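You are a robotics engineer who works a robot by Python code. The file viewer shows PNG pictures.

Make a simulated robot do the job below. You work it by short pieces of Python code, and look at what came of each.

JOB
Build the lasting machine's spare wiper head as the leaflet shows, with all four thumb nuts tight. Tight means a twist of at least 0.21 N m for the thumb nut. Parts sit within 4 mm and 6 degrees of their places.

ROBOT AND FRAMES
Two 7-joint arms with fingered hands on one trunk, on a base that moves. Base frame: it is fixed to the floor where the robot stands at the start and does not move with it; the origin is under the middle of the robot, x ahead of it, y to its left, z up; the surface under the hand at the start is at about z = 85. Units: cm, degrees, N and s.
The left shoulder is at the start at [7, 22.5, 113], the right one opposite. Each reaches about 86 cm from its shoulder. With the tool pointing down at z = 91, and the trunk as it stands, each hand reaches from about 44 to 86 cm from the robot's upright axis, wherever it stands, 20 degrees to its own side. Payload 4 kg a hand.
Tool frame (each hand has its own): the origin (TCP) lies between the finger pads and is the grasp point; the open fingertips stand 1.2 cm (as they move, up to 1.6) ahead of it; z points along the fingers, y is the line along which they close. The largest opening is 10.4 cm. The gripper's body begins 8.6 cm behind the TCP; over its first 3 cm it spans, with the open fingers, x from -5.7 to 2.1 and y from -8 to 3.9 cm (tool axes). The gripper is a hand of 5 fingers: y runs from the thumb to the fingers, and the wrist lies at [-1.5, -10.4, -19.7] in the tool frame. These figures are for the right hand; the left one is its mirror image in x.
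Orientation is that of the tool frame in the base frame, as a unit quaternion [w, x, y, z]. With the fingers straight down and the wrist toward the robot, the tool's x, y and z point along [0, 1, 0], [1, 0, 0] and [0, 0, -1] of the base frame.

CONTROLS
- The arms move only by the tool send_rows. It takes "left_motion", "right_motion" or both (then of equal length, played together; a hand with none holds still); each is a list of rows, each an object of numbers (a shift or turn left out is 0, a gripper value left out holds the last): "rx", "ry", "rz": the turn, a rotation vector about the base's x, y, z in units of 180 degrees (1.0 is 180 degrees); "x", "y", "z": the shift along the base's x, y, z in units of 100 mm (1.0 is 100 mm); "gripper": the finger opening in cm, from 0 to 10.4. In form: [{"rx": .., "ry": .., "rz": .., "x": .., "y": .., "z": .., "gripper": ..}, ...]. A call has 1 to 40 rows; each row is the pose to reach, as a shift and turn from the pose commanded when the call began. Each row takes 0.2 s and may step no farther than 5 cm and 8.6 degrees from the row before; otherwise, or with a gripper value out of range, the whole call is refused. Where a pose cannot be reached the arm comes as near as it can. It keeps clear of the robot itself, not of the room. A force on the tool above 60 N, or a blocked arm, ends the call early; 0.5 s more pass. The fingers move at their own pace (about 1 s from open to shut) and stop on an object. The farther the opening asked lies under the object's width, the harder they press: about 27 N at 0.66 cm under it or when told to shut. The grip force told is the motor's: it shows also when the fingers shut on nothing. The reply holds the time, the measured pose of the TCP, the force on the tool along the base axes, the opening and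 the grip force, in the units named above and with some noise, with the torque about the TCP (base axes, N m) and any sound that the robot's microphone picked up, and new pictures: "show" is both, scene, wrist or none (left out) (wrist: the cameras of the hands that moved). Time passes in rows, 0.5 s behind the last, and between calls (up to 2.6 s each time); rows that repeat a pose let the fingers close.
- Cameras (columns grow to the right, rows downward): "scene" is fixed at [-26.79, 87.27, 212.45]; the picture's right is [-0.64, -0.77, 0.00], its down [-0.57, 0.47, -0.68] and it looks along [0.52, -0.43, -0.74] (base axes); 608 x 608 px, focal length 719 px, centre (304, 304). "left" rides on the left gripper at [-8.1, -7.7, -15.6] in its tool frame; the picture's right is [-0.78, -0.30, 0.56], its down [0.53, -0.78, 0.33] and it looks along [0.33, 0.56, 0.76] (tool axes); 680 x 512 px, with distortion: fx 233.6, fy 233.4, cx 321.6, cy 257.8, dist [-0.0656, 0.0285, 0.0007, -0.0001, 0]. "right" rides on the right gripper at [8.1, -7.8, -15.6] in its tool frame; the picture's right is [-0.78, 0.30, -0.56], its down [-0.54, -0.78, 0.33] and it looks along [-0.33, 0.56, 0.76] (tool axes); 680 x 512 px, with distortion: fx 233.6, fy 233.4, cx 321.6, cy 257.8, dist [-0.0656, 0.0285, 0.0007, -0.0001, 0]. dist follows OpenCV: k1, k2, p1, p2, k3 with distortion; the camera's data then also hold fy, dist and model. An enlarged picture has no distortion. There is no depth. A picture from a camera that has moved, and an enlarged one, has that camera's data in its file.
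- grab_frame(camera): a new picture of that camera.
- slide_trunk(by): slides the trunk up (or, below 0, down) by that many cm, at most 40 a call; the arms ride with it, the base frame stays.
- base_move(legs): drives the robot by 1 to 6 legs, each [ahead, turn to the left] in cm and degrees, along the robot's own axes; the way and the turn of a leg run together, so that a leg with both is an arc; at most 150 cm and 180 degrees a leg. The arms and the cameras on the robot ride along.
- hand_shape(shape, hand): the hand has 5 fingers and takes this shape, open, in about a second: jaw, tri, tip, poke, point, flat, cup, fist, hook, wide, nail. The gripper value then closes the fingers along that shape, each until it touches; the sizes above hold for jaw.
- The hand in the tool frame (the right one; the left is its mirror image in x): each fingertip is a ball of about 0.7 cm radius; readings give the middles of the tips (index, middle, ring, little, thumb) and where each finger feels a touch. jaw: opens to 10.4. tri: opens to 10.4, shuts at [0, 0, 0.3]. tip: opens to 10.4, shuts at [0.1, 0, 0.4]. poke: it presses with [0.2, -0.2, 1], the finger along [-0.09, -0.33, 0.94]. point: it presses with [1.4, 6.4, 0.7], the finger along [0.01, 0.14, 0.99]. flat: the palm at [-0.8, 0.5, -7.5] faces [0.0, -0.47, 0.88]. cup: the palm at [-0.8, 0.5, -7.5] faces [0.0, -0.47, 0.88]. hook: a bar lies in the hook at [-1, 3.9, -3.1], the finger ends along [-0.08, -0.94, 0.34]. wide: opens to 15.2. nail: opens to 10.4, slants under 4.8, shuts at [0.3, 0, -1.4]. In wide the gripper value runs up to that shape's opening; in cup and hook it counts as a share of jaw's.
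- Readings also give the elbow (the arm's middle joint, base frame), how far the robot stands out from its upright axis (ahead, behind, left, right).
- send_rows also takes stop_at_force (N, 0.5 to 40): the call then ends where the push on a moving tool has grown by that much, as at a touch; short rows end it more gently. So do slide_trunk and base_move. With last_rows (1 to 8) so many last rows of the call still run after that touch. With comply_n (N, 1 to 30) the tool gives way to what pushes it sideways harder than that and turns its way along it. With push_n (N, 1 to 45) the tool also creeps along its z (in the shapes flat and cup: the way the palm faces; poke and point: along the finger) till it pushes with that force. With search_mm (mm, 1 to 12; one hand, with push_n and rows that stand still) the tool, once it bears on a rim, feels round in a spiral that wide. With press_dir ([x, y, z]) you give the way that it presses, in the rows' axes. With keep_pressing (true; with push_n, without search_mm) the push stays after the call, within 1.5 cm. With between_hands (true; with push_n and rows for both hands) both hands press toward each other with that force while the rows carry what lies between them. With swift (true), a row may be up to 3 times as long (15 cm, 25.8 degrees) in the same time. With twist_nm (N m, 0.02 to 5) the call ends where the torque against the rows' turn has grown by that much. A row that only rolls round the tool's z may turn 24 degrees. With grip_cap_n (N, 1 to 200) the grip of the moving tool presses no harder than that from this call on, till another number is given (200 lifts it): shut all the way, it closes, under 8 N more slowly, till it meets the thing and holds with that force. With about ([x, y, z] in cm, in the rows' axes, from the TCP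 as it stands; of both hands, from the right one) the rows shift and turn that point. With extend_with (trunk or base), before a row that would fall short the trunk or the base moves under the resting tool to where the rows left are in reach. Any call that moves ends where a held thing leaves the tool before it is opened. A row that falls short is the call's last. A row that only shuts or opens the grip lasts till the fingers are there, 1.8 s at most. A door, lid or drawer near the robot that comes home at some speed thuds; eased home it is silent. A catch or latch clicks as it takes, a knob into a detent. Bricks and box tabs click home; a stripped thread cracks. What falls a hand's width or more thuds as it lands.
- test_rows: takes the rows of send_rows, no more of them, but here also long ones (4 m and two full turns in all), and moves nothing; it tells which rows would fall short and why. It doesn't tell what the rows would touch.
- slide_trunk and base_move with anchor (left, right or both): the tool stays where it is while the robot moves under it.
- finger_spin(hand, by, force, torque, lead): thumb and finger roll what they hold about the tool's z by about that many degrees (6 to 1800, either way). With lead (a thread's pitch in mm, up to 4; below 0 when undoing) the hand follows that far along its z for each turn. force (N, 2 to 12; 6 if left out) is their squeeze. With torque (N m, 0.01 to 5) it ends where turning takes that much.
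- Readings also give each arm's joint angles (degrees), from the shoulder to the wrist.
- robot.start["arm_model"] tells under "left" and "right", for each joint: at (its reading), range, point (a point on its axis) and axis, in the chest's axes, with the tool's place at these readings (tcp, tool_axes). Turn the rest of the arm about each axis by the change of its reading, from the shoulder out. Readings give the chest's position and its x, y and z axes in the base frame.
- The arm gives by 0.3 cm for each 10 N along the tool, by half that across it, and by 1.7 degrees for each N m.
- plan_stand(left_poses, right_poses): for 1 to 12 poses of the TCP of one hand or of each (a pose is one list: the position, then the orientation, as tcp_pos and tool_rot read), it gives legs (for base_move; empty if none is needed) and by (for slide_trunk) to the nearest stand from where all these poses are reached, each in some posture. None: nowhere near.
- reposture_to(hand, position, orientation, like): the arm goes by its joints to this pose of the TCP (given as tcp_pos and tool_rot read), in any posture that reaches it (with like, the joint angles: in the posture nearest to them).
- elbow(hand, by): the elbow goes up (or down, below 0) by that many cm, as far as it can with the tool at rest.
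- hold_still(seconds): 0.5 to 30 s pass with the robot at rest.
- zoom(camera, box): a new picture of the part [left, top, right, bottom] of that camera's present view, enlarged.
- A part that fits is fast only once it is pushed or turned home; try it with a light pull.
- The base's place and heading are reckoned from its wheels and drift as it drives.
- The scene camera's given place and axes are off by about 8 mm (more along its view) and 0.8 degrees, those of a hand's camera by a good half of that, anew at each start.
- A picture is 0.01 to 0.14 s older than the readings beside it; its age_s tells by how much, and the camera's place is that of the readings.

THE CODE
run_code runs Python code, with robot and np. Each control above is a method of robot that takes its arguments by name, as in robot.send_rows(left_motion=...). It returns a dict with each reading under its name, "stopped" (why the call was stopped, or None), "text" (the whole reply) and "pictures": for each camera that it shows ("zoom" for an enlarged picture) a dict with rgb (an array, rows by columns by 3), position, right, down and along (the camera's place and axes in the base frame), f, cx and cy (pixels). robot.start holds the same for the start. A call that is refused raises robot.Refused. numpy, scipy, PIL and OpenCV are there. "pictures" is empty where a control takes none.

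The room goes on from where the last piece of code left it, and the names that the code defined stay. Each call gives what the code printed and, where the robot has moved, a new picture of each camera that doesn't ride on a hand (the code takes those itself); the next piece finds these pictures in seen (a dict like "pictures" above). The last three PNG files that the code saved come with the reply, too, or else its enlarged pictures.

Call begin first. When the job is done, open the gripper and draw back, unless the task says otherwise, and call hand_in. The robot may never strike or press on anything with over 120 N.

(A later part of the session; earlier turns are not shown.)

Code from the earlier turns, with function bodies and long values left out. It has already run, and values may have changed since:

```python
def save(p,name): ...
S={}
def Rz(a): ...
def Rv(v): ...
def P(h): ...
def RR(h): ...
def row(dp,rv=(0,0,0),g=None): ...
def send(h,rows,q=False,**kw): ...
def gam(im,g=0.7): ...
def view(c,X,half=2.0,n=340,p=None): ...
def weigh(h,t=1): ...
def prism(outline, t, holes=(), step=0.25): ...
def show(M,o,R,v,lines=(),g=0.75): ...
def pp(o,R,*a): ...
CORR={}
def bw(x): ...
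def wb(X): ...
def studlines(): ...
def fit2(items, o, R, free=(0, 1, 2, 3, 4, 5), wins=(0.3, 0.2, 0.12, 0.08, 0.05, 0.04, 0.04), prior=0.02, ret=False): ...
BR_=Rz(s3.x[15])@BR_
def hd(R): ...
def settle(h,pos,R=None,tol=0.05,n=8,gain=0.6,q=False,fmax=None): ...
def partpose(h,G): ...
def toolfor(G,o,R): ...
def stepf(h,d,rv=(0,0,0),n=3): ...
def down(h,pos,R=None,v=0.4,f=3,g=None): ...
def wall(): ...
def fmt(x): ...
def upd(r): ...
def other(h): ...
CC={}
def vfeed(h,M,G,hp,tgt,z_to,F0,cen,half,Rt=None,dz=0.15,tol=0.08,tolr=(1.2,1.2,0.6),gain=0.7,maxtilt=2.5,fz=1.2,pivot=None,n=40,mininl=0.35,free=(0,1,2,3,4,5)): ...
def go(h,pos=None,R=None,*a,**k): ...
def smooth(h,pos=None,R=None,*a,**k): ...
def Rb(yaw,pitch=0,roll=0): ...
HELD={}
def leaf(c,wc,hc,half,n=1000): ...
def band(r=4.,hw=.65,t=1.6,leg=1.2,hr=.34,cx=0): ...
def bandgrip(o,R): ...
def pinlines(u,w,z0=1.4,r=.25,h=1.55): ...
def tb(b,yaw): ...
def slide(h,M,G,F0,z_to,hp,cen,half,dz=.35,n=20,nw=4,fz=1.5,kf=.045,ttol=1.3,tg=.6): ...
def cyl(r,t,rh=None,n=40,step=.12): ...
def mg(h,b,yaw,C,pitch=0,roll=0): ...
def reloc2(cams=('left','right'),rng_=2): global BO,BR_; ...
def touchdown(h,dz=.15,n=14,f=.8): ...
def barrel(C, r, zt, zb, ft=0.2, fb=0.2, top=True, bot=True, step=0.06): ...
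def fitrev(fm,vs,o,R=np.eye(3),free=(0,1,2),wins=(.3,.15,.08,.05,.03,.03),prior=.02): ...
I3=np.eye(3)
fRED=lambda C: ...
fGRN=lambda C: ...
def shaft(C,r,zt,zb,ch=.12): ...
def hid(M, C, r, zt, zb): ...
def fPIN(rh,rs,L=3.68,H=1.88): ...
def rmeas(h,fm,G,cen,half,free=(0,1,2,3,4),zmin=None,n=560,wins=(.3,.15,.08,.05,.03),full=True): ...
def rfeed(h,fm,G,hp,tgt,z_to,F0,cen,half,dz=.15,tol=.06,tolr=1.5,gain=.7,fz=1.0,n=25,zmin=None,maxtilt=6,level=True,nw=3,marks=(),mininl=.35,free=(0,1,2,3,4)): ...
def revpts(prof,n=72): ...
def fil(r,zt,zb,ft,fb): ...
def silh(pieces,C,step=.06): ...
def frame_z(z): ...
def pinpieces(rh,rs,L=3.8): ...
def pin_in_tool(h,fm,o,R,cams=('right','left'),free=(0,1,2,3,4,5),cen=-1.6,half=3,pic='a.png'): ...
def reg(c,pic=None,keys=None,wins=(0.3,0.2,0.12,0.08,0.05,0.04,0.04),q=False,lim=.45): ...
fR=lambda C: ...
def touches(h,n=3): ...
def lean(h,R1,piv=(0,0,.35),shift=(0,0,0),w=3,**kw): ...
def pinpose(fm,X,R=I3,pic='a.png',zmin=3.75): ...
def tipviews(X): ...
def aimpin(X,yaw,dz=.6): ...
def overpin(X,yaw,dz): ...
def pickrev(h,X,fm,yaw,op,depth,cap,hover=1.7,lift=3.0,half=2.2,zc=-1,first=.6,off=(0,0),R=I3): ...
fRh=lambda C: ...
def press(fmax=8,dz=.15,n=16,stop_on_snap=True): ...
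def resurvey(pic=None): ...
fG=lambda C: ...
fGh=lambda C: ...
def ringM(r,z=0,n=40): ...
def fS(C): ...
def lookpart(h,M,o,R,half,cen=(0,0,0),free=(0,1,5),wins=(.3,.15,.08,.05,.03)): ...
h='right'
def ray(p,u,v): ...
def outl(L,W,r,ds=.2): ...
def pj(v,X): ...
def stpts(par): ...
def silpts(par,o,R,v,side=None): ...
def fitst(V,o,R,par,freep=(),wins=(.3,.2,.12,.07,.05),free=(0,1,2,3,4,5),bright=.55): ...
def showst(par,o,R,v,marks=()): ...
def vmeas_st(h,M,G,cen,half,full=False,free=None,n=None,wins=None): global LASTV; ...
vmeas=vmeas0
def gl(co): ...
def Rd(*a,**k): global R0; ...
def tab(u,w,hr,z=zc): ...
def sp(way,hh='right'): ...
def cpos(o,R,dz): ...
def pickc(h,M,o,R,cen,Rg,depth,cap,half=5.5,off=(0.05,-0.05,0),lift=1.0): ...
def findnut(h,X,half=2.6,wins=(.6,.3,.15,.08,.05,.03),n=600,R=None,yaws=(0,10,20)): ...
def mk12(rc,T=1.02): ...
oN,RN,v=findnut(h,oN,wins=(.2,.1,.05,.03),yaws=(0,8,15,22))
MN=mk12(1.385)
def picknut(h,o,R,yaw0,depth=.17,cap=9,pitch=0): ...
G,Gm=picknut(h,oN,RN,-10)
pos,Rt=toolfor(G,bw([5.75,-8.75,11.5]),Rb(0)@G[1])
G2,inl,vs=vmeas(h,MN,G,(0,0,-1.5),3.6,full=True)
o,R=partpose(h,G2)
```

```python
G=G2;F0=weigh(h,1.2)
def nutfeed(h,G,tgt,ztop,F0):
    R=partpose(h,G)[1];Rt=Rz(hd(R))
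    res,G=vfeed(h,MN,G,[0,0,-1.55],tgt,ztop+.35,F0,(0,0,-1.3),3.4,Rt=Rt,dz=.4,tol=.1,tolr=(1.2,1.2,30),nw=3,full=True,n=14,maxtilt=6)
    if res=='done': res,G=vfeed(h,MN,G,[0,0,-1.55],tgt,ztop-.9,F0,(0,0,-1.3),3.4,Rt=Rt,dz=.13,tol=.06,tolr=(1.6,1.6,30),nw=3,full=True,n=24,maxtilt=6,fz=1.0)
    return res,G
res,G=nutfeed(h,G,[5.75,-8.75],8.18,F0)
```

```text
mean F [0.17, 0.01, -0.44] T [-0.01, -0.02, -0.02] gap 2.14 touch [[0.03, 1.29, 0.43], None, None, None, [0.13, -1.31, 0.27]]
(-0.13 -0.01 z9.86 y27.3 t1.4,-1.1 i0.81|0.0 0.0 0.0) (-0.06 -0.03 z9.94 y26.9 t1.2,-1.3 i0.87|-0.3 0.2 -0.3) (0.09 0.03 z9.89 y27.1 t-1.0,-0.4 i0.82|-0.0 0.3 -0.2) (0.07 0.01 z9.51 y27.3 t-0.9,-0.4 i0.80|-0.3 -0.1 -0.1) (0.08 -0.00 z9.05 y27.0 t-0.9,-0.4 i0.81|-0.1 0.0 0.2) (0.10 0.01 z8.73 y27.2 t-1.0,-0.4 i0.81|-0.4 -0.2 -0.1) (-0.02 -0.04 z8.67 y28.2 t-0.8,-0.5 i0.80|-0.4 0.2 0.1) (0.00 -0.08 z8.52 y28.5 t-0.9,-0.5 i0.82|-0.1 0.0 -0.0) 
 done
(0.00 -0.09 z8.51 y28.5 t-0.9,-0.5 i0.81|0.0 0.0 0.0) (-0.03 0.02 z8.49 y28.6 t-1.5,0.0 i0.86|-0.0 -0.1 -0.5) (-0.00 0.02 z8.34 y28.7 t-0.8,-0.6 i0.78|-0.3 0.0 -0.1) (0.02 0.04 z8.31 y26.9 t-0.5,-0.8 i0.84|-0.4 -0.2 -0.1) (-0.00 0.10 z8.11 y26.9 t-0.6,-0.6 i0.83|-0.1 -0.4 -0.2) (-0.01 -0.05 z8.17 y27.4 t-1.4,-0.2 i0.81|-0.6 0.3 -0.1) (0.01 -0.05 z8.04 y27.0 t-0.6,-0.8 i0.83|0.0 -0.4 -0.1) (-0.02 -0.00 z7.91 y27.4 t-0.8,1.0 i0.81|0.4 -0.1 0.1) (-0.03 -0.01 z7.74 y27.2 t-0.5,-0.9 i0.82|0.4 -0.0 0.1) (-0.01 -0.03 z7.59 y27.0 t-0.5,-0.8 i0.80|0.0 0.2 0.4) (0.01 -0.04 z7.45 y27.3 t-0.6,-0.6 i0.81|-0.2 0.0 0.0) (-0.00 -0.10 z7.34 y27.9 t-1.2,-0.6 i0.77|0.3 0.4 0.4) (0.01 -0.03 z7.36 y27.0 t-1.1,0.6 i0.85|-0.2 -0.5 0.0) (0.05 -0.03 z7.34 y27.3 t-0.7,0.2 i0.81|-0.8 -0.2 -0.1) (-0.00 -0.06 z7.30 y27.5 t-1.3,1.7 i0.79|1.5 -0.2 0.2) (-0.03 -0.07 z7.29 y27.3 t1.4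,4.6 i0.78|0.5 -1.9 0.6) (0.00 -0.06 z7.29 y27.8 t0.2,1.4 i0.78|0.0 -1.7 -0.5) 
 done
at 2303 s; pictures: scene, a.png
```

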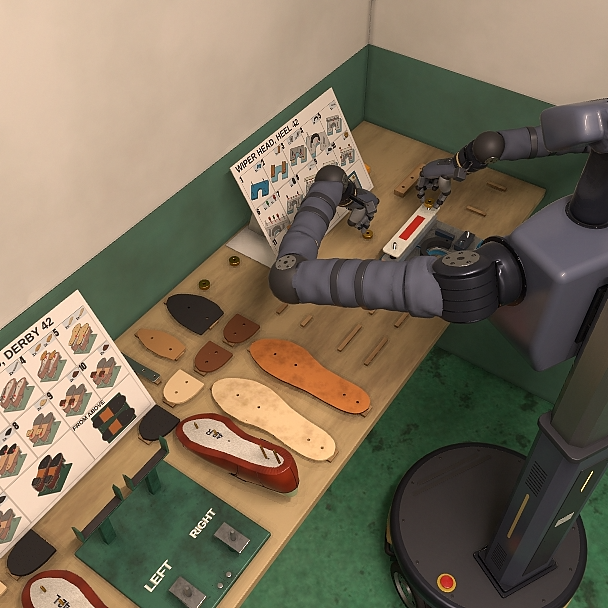

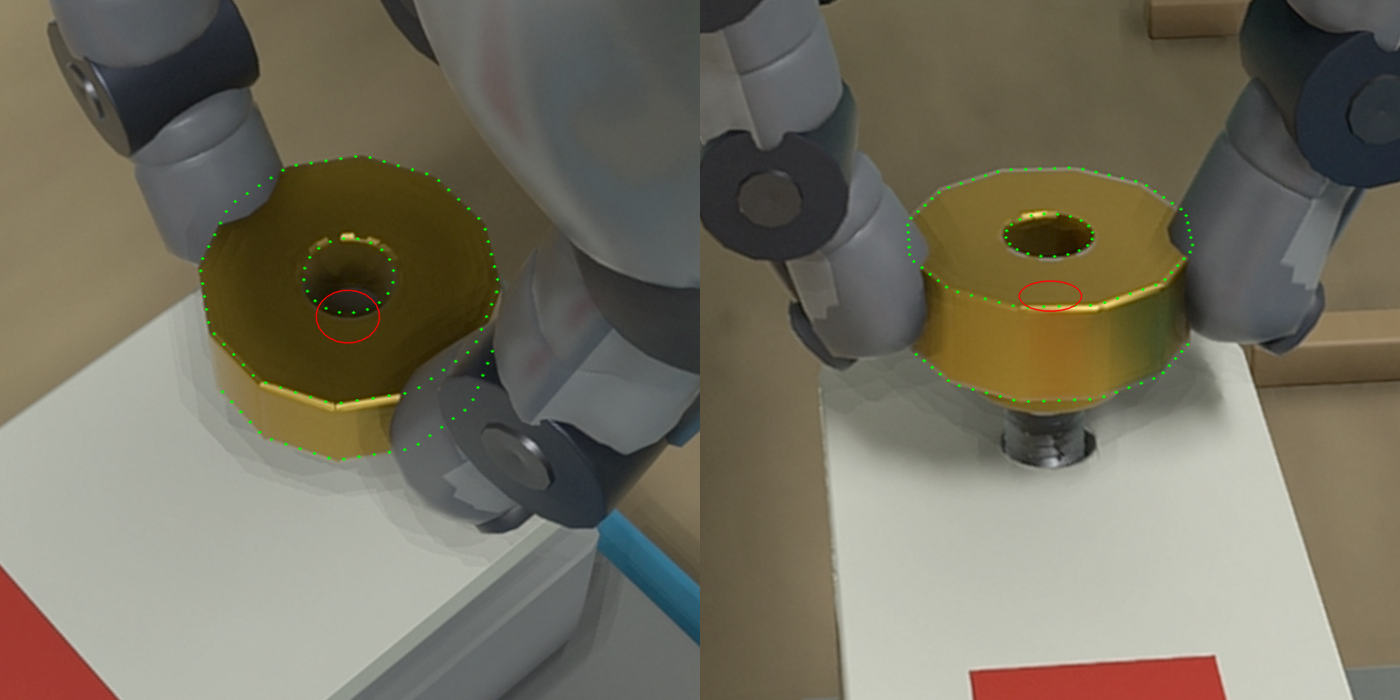

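```python
def nutdown(h,G,F0,fz=1.2,n=14,zmin=-9):
    f=np.array(upd(robot.hold_still(seconds=.6))[h+'_mean force'])-F0
    for i in range(n):
        lat=np.linalg.norm(f[:2])
        d=np.clip(np.r_[f[:2]*(np.abs(f[:2])>.45),0]*.06,-.12,.12)-[0,0,.1*(lat<1.2)]
        f=stepf(h,d,n=4)-F0
        G,inl,vs=vmeas(h,MN,G,(0,0,-1.3),3.4,full=True);o,R=partpose(h,G);x=wb(o+R@[0,0,-1.55])
        print('(%.2f %.2f z%.2f t%.1f,%.1f i%.2f|%.1f %.1f %.1f)'%(*x,*np.degrees((BR_.T@R)[:2,2]),inl,*(BR_.T@f)),end=' ')
        if (f[2]>fz and np.linalg.norm(f[:2])<1.5) or f[2]>4 or x[2]<zmin: break
    print();save(np.hstack([show(MN,o,R,v,studlines(),.6) for v in vs]),'a.png');return G
G=nutdown(h,G,F0,zmin=6.5)
```

```text
(5.75 -8.78 z7.28 t0.3,-0.7 i0.76|0.3 -0.6 -0.1) (5.74 -8.76 z7.16 t-0.7,-2.9 i0.80|0.1 0.0 -0.1) (5.75 -8.76 z7.11 t-0.9,-3.9 i0.82|-0.0 -0.1 -0.1) (5.77 -8.77 z6.96 t-0.9,-3.5 i0.82|0.5 0.0 0.1) (5.81 -8.83 z6.84 t-0.6,-0.6 i0.79|1.7 0.7 0.4) (5.80 -8.84 z6.84 t-0.4,-0.5 i0.81|-0.6 0.3 1.2) (5.81 -8.83 z6.85 t-0.4,-0.4 i0.77|0.1 -1.2 1.7)
at 2310 s; pictures: scene, a.png
```

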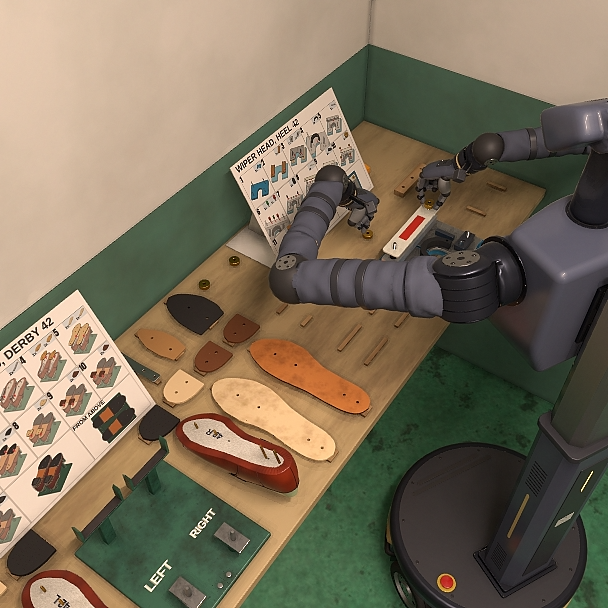

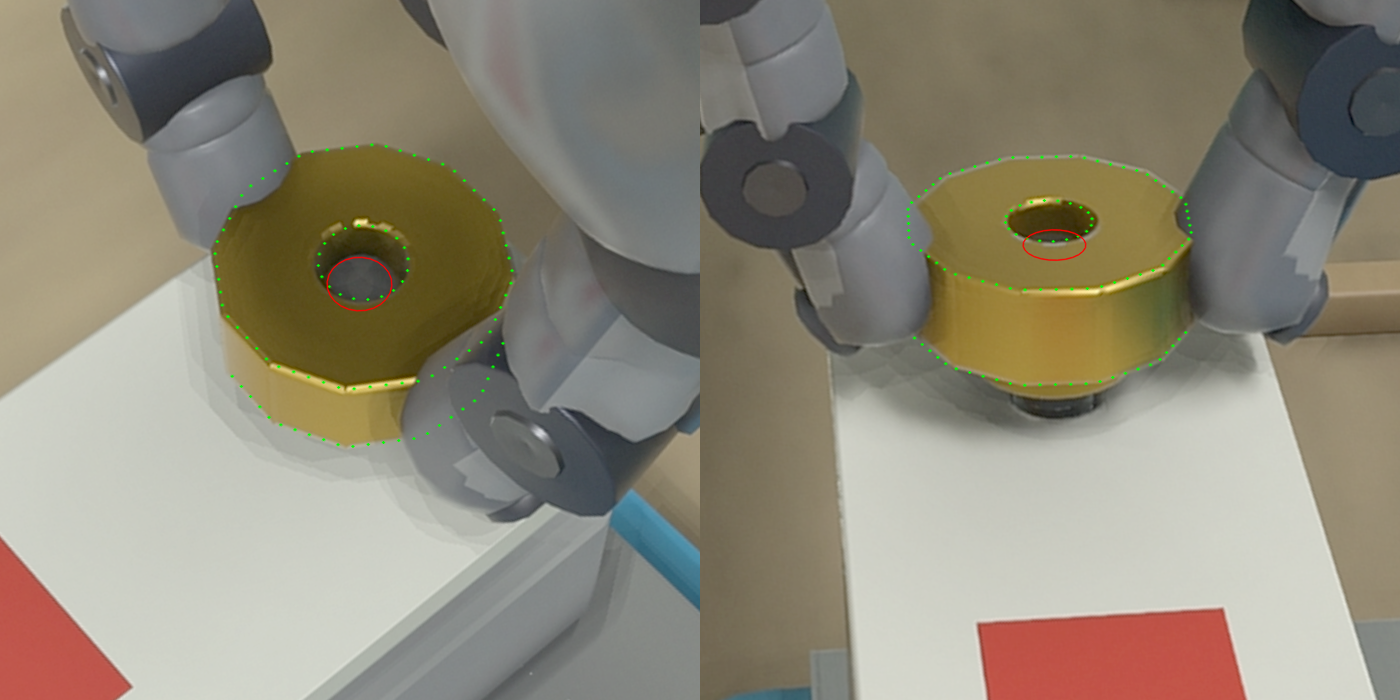

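```python
f_=stepf(h,BR_@[0,-.06,0],n=4)-F0;print(f_)
def nutstate(h,o,R,yaws=(0,8,15,22),pic='a.png'):
    for c_ in(h,other(h)): reg(c_,q=True)
    vs=[view(c_,o-[0,0,.9],3.0,600) for c_ in('right','left')]
    o,R,inl=max([fit2([(MN,v) for v in vs],o+[0,0,dz],Rz(a+hd(R)),free=(0,1,2,3,4,5),wins=(.2,.12,.08,.05,.03)) for a in yaws for dz in (0,-.12)],key=lambda t:t[2])
    print('nut top',wb(o).round(2),'yaw %.1f'%(hd(BR_.T@R)%30),'tilt',np.degrees((BR_.T@R)[:2,2]).round(1),round(inl,2),'in tool',(RR(h).T@(o-P(h))).round(2))
    if pic: save(np.hstack([show(MN,o,R,v,(),.6) for v in vs]),pic)
    return o,R
oN,RN=nutstate(h,*partpose(h,G),pic='b.png')
r=upd(robot.finger_spin(hand=h,by=360,force=6,torque=0.08,lead=1.25));print(r['text'][:1500])
oN,RN=nutstate(h,oN,RN)
```

```text
[ 0.24 -0.82  1.72]
nut top [ 5.8  -8.84  8.39] yaw 27.1 tilt [-0.5 -0.4] 0.83 in tool [-0.02 -0.02 -0.03]
time_s: 2331.2
left_tcp_pos: [65.24, -8.15, 94.1]
left_tool_rot: [0.001, 0.999, 0.047, 0.001]
left_wrist_force: [0.2, 0.9, 0.3]
left_ft_torque: [0.01, 0.01, 0.03]
left_finger_gap: 0.0
left_gripper_force: 0.1
left_shape: poke
left_fingertips: [[-0.29, -0.03, 0.27], [0.84, -0.4, -4.69], [2.48, -0.73, -5.51], [3.72, -0.79, -6.15], [-0.62, -0.26, -4.11]]
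left_joint angles: [65.4, 41.7, -72.1, 90.4, 89.9, -58.2, -31.2]
left_elbow: [47.53, 27.62, 114.03]
right_tcp_pos: [60.64, -26.7, 95.17]
right_tool_rot: [-0.011, 0.603, 0.797, 0.027]
right_wrist_force: [-0.8, -0.1, -0.1]
right_ft_torque: [0.01, 0.01, 0.04]
right_finger_gap: 2.53
right_gripper_force: 0.0
right_shape: tip
right_fingertips: [[0.83, 2.06, 0.4], [-0.96, -0.34, -5.23], [-2.48, -0.64, -5.88], [-3.67, -0.67, -6.52], [-0.63, -2.04, 0.35]]
right_joint angles: [76.8, 40.2, -90.3, 105.9, 51.9, -53.5, 48.5]
right_elbow: [30.69, -55.86, 118.0]
trunk travel left (down, up): [-73.7, 20.3]
robot x, y, heading: [8.16, -7.6, -12.8]
stands out: [62.3, 27.0, 50.7, 48.7]
chest position: [8.18, -7.31, 124.13]
chest axes: [[0.9754, -0.2206, -0.0002], [0.2206, 0.9754, 0.0], [0.0002, 0.0, 1.0]]
fingers rolled: 359.0
strokes: 10
nut top [ 5.79 -8.89  8.22] yaw 26.3 tilt [-0.5 -0.4] 0.88 in tool [-0.08  0.05 -0.21]
at 2331 s; pictures: scene, b.png, a.png
```

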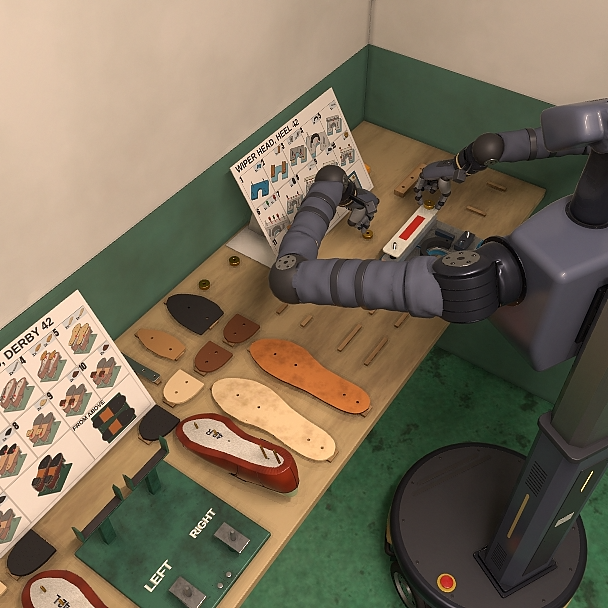

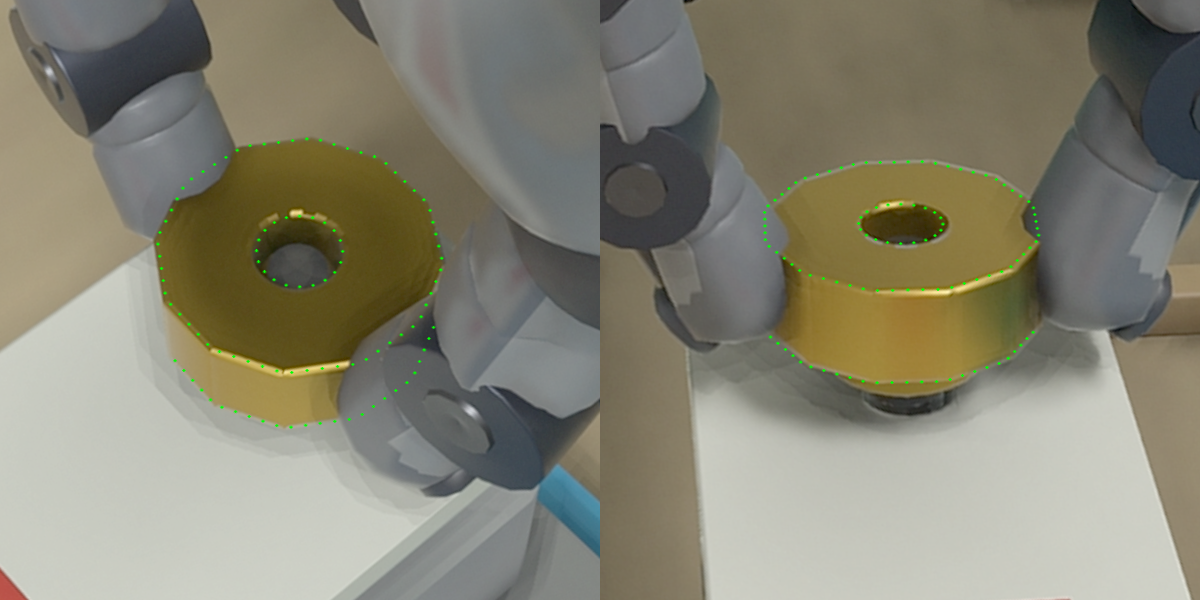

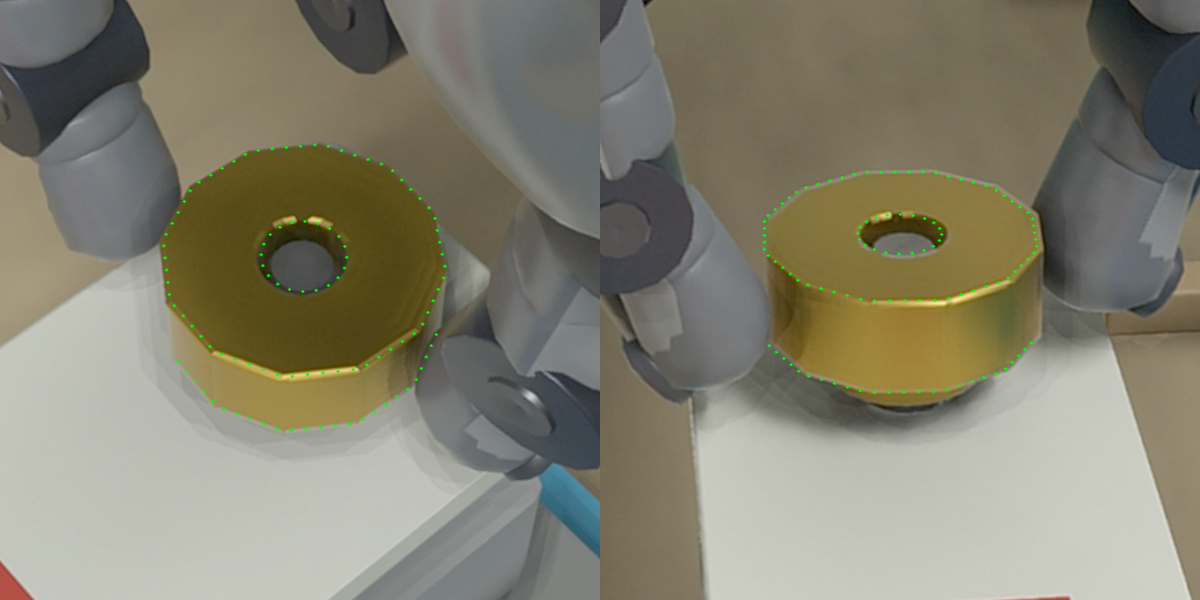

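```python
def spin(h,by,force=6,torque=.08,lead=1.25):
    kw=dict(hand=h,by=by,force=force,torque=torque)
    if lead: kw['lead']=lead
    r=upd(robot.finger_spin(**kw));t=r['text'];print(t[t.find('chest axes'):].split('\n',1)[-1][:500].replace('\n',' | '),'| stopped:',r['stopped'],'| t',r['time_s'],'TCP',wb(P(h)).round(2),'F',r[h+'_wrist_force']);return r
r=spin(h,900,6,.08)
oN,RN=nutstate(h,oN,RN)
```

```text
fingers rolled: 901.0 | strokes: 23 | stopped: None | t 2379.1 TCP [ 5.82 -8.96  7.71] F [0.2, 0.3, -0.1]
nut top [ 5.81 -8.87  7.91] yaw 14.2 tilt [ 0.2 -0.8] 0.91 in tool [ 0.1  0.  -0.2]
at 2379 s; pictures: scene, a.png
```

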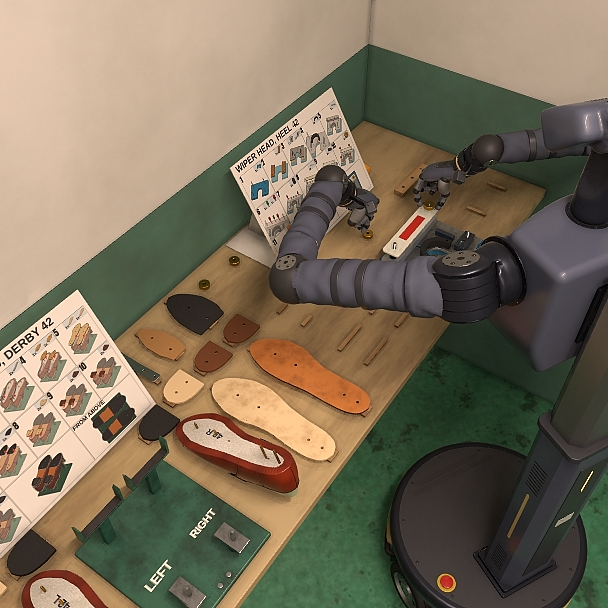

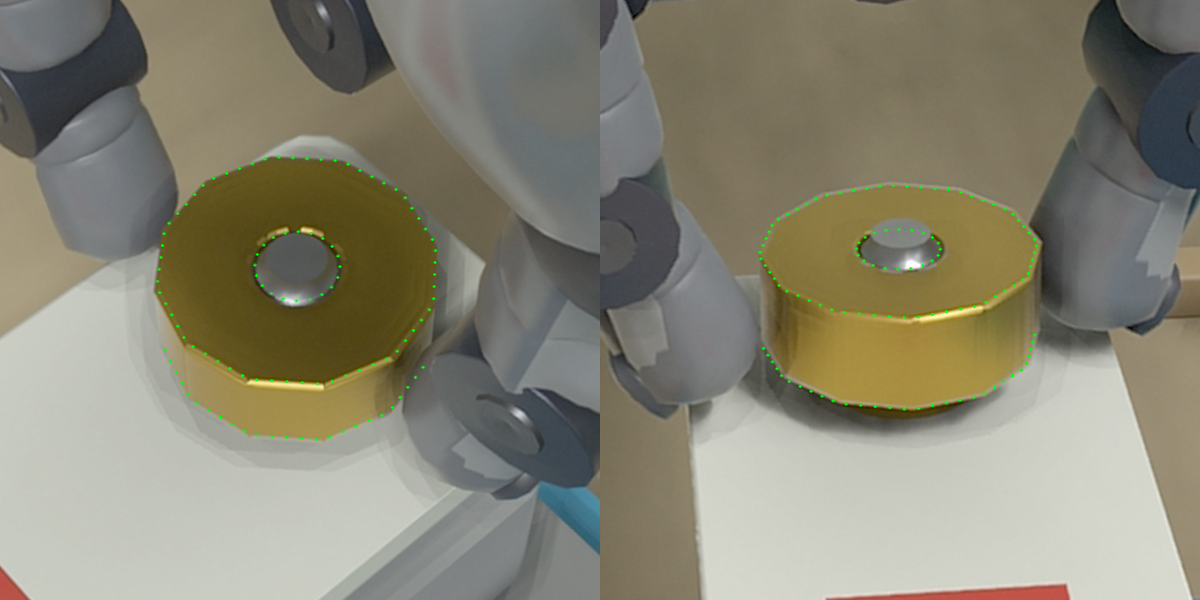

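```python
r=spin(h,360,6,.08)
oN,RN=nutstate(h,oN,RN)
```

```text
fingers rolled: 234.0 | strokes: 9 | stopped: the twist at the wrist rose to the torque asked for | stopped: the twist at the wrist rose to the torque asked for | t 2442.9 TCP [ 5.58 -8.56  7.42] F [0.4, 0.6, 0.0]
nut top [ 5.8  -8.84  7.89] yaw 4.5 tilt [-0.5 -0.2] 0.87 in tool [-0.33  0.12 -0.48]
at 2443 s; pictures: scene, a.png
```

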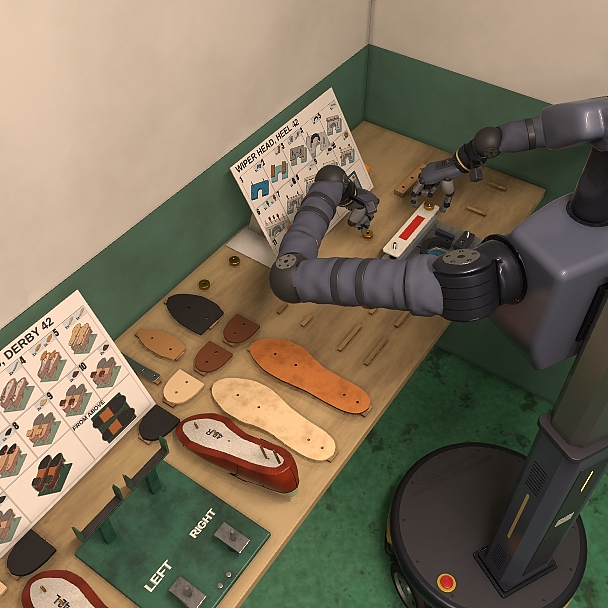

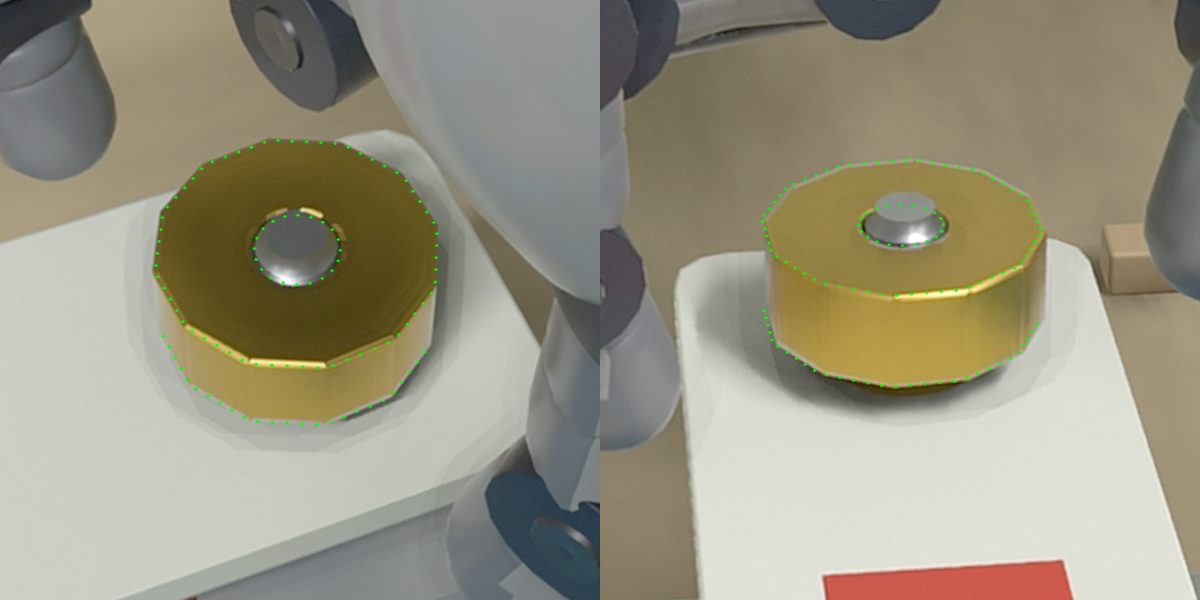

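```python
def meanT(h,n=5):
    T=[];Fs=[]
    for i in range(n):
        r=upd(robot.hold_still(seconds=.5));T.append(r[h+'_ft_torque']);Fs.append(r[h+'_mean force'])
    return np.mean(T,0),np.mean(Fs,0)
print([k for k in robot.hold_still(seconds=.5) if k.startswith('right')]);print(hd(Rb(0).T@RR(h)),S['right_finger_gap'])
def gripnut(h,o,R,yaw0,depth=.17,cap=24):
    t=hd(BR_.T@R);yaw=t+30*round((yaw0-t)/30);Rg=Rb(yaw);sx=1 if h=='right' else -1;off=np.array([.05*sx,0,0])
    send(h,[row([0,0,0],g=4.0)]*2,q=True)
    smooth(h,o-[0,0,depth]-Rg@off,Rg,v=.4,w=5,q=True)
    for i in range(5):
        CORR.pop(h,None);v=view(h,o-[0,0,.5],2.6,500);o2,R2,inl=fit2([(MN,v)],o,R,free=(0,1,5),wins=(.3,.15,.08,.05,.03));e=o2-[0,0,depth]-Rg@off-P(h)
        print(e.round(2),round(inl,2),end=' ')
        if np.linalg.norm(e[:2])<.08 and abs(e[2])<.1: break
        stepf(h,e*.75)
    T0,F0=meanT(h,5);print('zero',T0.round(3),F0.round(2))
    send(h,[row([0,0,0],g=0)]*2,grip_cap_n=cap,q=True);touches(h,1)
    return o2,T0,F0
oA,T0,F0=gripnut(h,oN,RN,25)
T,Fm=meanT(h,3);print((T-T0).round(3),(Fm-F0).round(1))
```

```text
['right_tcp_pos', 'right_tool_rot', 'right_wrist_force', 'right_mean force', 'right_ft_torque', 'right_finger_gap', 'right_gripper_force', 'right_shape', 'right_fingertips', 'right_joint angles', 'right_elbow']
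-21.901815580626426 5.37
[-0.07  0.01 -0.07] 0.83 zero [-0.002  0.016 -0.01 ] [ 0.15 -0.04  0.08]
gap 2.36 gf 12.8 [0] touch [0.3  1.34 0.37] normal [-0.55 -0.83  0.12] [4] touch [ 0.   -1.41  0.23] normal [0.14 0.99 0.06]
[0.029 0.017 0.023] [-6.2  3.5 -0.2]
at 2452 s; pictures: scene, 10311_zoom.png
```

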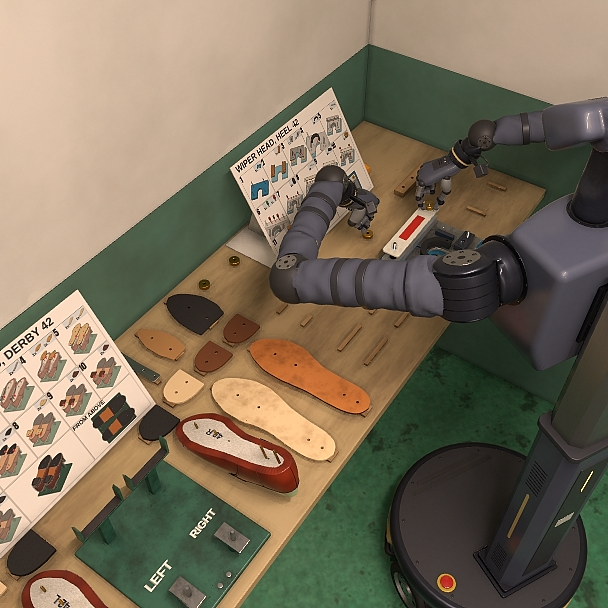

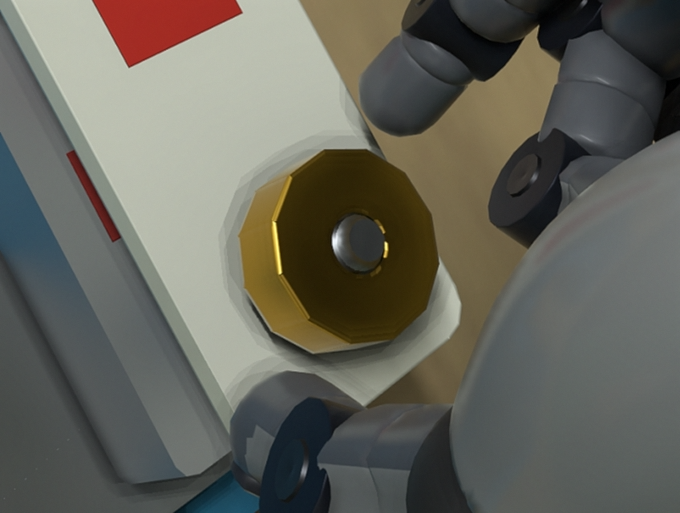

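```python
print(S['right_fingertips'],S['right_gripper_force'],S['right_shape'])
save(np.hstack([gam(view(c_,oN-[0,0,.5],3.5,600)['rgb'],.6) for c_ in('right','left')]),'a.png')
send(h,[row([0,0,0],g=4.0)]*3);print(S['right_fingertips'])
send(h,[row([0,0,0.5*i]) for i in range(1,7)],stop_at_force=3)
upd(robot.hand_shape(shape='tri',hand=h));print(S['right_fingertips'])
send(h,[row([0,0,0],g=4.0)]*3);print(S['right_fingertips'])
```

```text
[[0.37, 1.4, 0.33], [-0.9, -0.32, -5.9], [-2.46, -0.43, -6.64], [-3.66, -0.5, -6.96], [0.23, -1.61, 0.12]] 23.7 tip
R t2455 p [ 60.23 -26.29  94.82] yaw 50.8 z [-0.006  0.    -1.   ] F [-0.2, 0.5, 0.5] T [-0.01, -0.01, -0.04] gap 3.93 gf 0.0 stop: None
[[-0.03, 2.72, 0.45], [-0.98, -0.41, -4.74], [-2.51, -0.7, -5.58], [-3.6, -0.79, -6.24], [0.02, -2.83, 0.3]]
R t2457 p [ 60.69 -26.75  97.92] yaw 50.0 z [-0.001 -0.004 -1.   ] F [0.7, 0.3, -0.2] T [0.01, -0.01, 0.01] gap 3.93 gf 0.1 stop: None
[[0.79, 5.41, 0.42], [-0.82, 5.31, 0.37], [-2.5, -0.67, -5.48], [-3.6, -0.79, -6.24], [0.0, -5.93, 0.28]]
R t2460 p [ 60.69 -26.75  97.9 ] yaw 50.2 z [-0.001 -0.004 -1.   ] F [0.0, 0.1, 0.2] T [0.0, 0.0, -0.01] gap 3.87 gf 0.0 stop: None
[[0.95, 2.69, 0.32], [-0.97, 2.67, 0.45], [-2.5, -0.67, -5.48], [-3.6, -0.79, -6.24], [0.03, -2.83, 0.31]]
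at 2460 s; pictures: scene, a.png
```

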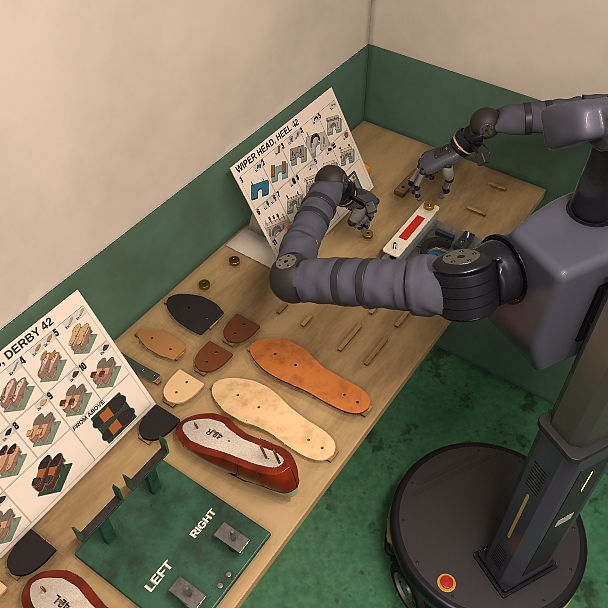

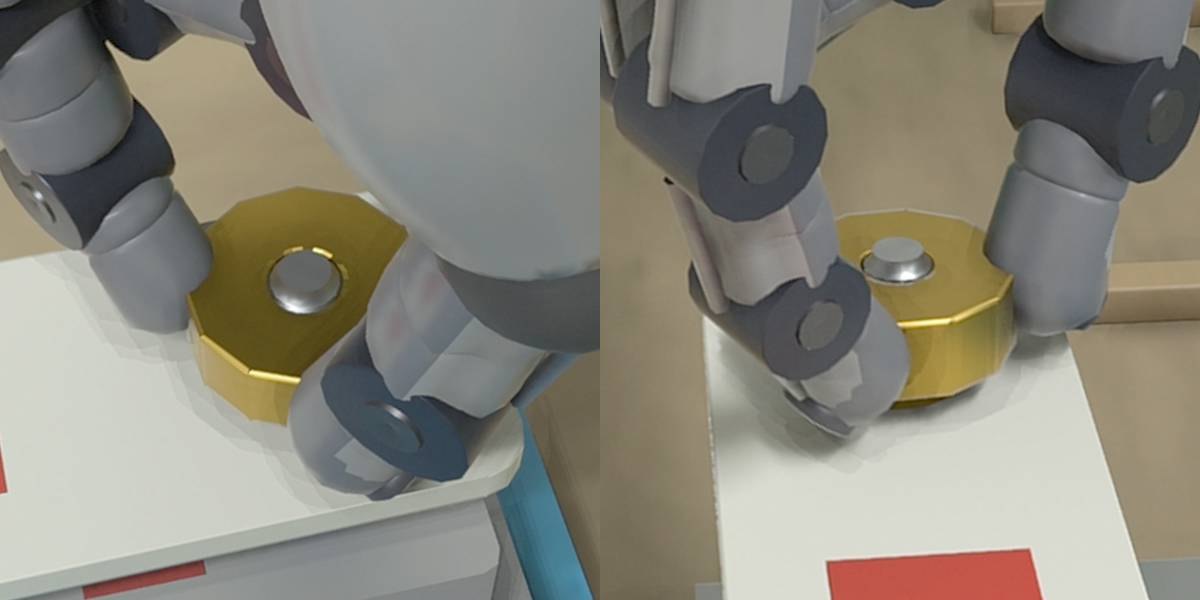

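```python
def gripnut(h,o,R,yaw0,depth=.17,cap=22):
    t=hd(BR_.T@R);yaw=t+30*round((yaw0-t)/30);Rg=Rb(yaw);off=np.array([0,.05,0])
    send(h,[row([0,0,0],g=3.9)]*2,q=True)
    if P(h)[2]>o[2]+1.4:
        smooth(h,o+[0,0,1.6]-Rg@off,Rg,v=.8,w=5,q=True);robot.hold_still(seconds=.5)
        CORR.pop(h,None);v=view(h,o-[0,0,.5],2.6,500);o,R,inl=fit2([(MN,v)],o,R,free=(0,1,5),wins=(.4,.25,.15,.08,.05,.03))
        down(h,o-[0,0,depth]-Rg@off,Rg,v=.3,f=2.5)
    else: smooth(h,o-[0,0,depth]-Rg@off,Rg,v=.4,w=5,q=True)
    for i in range(5):
        CORR.pop(h,None);v=view(h,o-[0,0,.5],2.6,500);o2,R2,inl=fit2([(MN,v)],o,R,free=(0,1,5),wins=(.3,.15,.08,.05,.03));e=o2-[0,0,depth]-Rg@off-P(h)
        print(e.round(2),round(inl,2),end=' ')
        if np.linalg.norm(e[:2])<.1 and abs(e[2])<.1: break
        stepf(h,e*.75)
    T0,F0=meanT(h,6);print('zero',T0.round(3),F0.round(2))
    send(h,[row([0,0,0],g=0)]*2,grip_cap_n=cap,q=True);robot.hold_still(seconds=1.0);touches(h,1)
    return o2,T0,F0
oA,T0,F0=gripnut(h,oN,RN,25)
T,Fm=meanT(h,3);print((T-T0).round(3),(Fm-F0).round(1),S['right_fingertips'],S['right_gripper_force'],(RR(h).T@(oA-P(h))).round(2))
save(np.hstack([gam(view(c_,oN-[0,0,.5],3.5,600)['rgb'],.6) for c_ in('right','left')]),'a.png')
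```

```text
R t2464 p [ 60.79 -26.9   94.88] yaw 50.7 z [ 0.003  0.001 -1.   ] F [-0.3, -0.4, 0.7] T [0.05, 0.0, 0.02] gap 3.8 gf 0.1 stop: None
[-0.09  0.06  0.  ] 0.85 [-0.07  0.06  0.01] 0.85 zero [-0.013 -0.003  0.008] [-0.04 -0.09 -0.08]
gap 1.52 gf 21.8 [0] touch [0.82 1.21 0.46] normal [-0.33 -0.94 -0.1 ] [1] touch [-0.7   1.09  0.34] normal [ 0.41 -0.89 -0.19] [4] touch [ 0.09 -1.31  0.29] normal [ 0.53  0.85 -0.02]
[0.037 0.    0.018] [ 2.5 -1.4  0.6] [[1.0, 1.56, 0.5], [-0.9, 1.52, 0.43], [-2.51, -0.44, -6.6], [-3.71, -0.57, -7.03], [0.0, -1.77, 0.3]] 22.2 [ 0.23 -0.   -0.04]
at 2472 s; pictures: scene, a.png
```

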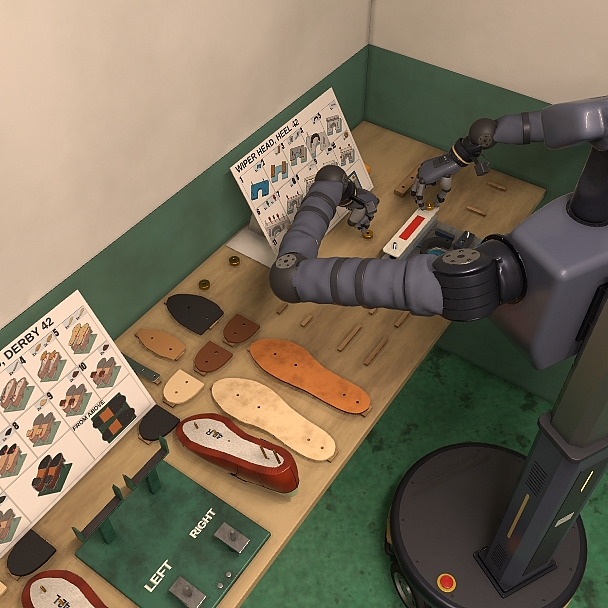

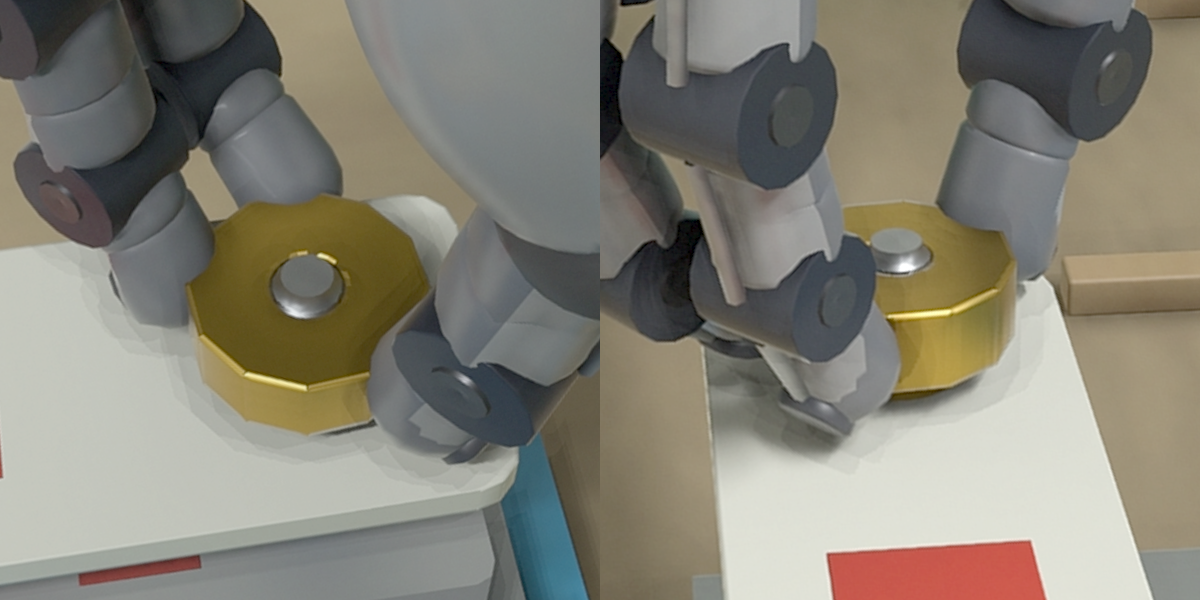

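```python
def axT(h,oA,T0,F0,n=2):
    T,Fm=meanT(h,n);f=Fm-F0;return (T-T0)[2]+np.cross((P(h)-oA)/100,f)[2],f
def tighten(h,oA,RN,T0,F0,target=.28,step=4,n=14):
    Rn=RN.copy();on=oA.copy();y0=hd(RR(h));n0=None;f=np.zeros(3);best=0
    for i in range(n+1):
        t,f=axT(h,oA,T0,F0)
        if t>target-.03: t=(t*2+axT(h,oA,T0,F0,4)[0]*4)/6
        v=view(h,on-[0,0,.5],2.4,420);on_,Rn,inl=max([fit2([(MN,v)],on,Rz(a)@Rn,free=(0,1,5),wins=(.15,.08,.05,.03)) for a in(0,-step)],key=lambda x:x[2])
        n0=hd(Rn) if n0 is None else n0;best=max(best,t)
        print('hand %.1f nut %.1f (i%.2f) T %.3f F %s gf %.0f'%((hd(RR(h))-y0+180)%360-180,(hd(Rn)-n0+180)%360-180,inl,t,f.round(1),S[h+'_gripper_force']),[k for k in S if 'heard' in k] and S.get('heard'))
        if t>=target or i==n or np.linalg.norm(f)>12: break
        s=step if t<target-.07 else step*.5
        rv=np.array([0,0,-s]);d=(Rv(rv)-I3)@(P(h)-oA)*0+np.clip(f*(np.abs(f)>1.2)*.02,-.08,.08)
        r=send(h,[row(d*.5,rv*.5),row(d,rv)],q=True,twist_nm=.25)
        if r['stopped'] or 'heard' in r['text']: print(r['stopped'],r['text'][-200:])
    save(show(MN,on_,Rn,v,g=.6),'a.png');return best,Rn
tb_,RN=tighten(h,oA,RN,T0,F0,n=10)
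```

```text
hand 0.0 nut 0.0 (i0.75) T 0.062 F [ 2.7 -1.7  0.3] gf 22 snap
hand -3.7 nut -1.6 (i0.81) T 0.167 F [ 1.7 -1.5  0.2] gf 22 snap
hand -7.9 nut -0.9 (i0.78) T -0.002 F [-2.   3.7  0.2] gf 23 snap
hand -12.2 nut -0.7 (i0.77) T -0.070 F [-2.2  5.   0.3] gf 22 snap
hand -16.1 nut 0.1 (i0.71) T -0.075 F [-2.3  4.4  0.1] gf 22 snap
hand -20.2 nut -0.4 (i0.79) T -0.042 F [-1.6  4.1  0. ] gf 22 snap
hand -23.8 nut -0.1 (i0.79) T 0.089 F [-1.2  3.9  0. ] gf 22 snap
hand -27.7 nut -0.3 (i0.70) T 0.144 F [-2.   1.1 -0.2] gf 22 snap
hand -31.8 nut 0.1 (i0.75) T 0.199 F [-1.7  0.8 -0.2] gf 21 snap
hand -35.8 nut 0.6 (i0.62) T 0.088 F [-0.6  0.1  0.2] gf 22 snap
hand -39.5 nut 0.9 (i0.54) T 0.069 F [ 8.6  8.6 -0.1] gf 22 snap
at 2493 s; pictures: scene, a.png
```

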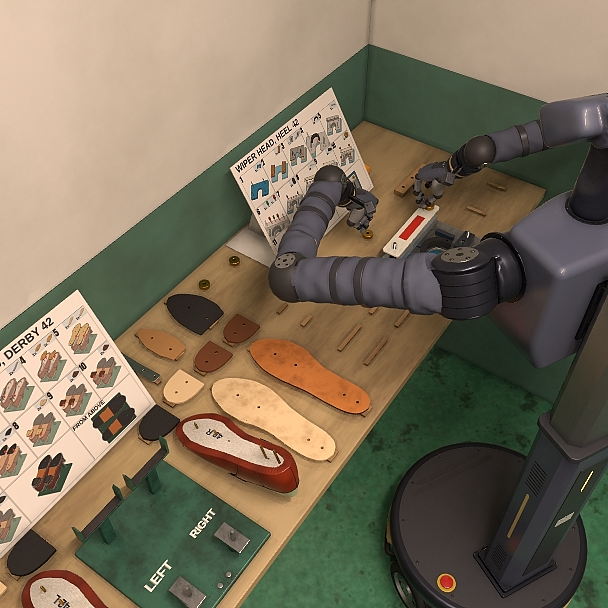

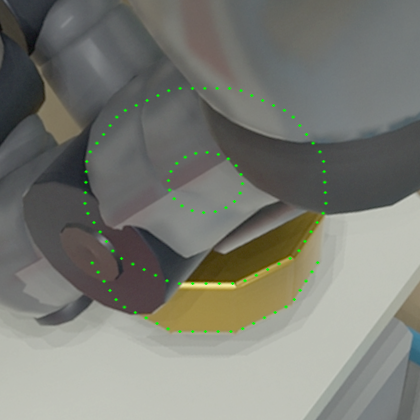

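```python
print(S['right_fingertips'],S['right_finger_gap'],S.get('right_touch'),(RR(h).T@(oA-P(h))).round(2))
im0=gam(view('left',oN-[0,0,.5],3.5,600)['rgb'],.6)
send(h,[row([0,0,0],g=4.6)]*3);print(S['right_fingertips'],(RR(h).T@(oA-P(h))).round(2))
send(h,[row([0,0,0.4*i]) for i in range(1,8)],stop_at_force=3)
S.pop('heard',None)
reg('left');reg('right')
oN,RN=nutstate(h,oN,RN);save(im0,'b.png')
```

```text
[[0.86, 0.86, 0.41], [-1.14, 1.2, 0.39], [-2.51, -0.44, -6.6], [-3.71, -0.57, -7.03], [1.3, 0.17, -0.33]] 0.74 [None, [-0.9, 0.97, 0.39], None, None, None] [-0.51 -0.34  0.15]
R t2495 p [ 60.81 -26.29  95.1 ] yaw 11.2 z [-0.001  0.006 -1.   ] F [0.0, 0.1, 0.3] T [0.0, 0.02, 0.0] gap 4.56 gf 0.0 stop: None
[[0.87, 2.94, 0.35], [-0.85, 3.06, 0.34], [-2.53, -0.75, -5.58], [-3.64, -0.81, -6.17], [-0.02, -3.1, 0.31]] [-0.49 -0.17  0.04]
R t2497 p [ 60.64 -26.59  97.8 ] yaw 10.6 z [-0.003  0.005 -1.   ] F [0.4, -0.9, -0.3] T [0.01, 0.01, 0.02] gap 4.56 gf 0.0 stop: None
reg left n 1578  o [ 0.08 -0.21 -0.04] yaw 0.09 tilt [0. 0.] 0.63
reg right n 819  o [-0.17 -0.12  0.01] yaw 0.09 tilt [0. 0.] 0.6
nut top [ 5.79 -8.86  7.87] yaw 5.5 tilt [-0.4 -0.7] 0.9 in tool [-0.18  0.04  2.76]
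at 2497 s; pictures: scene, a.png, b.png
```

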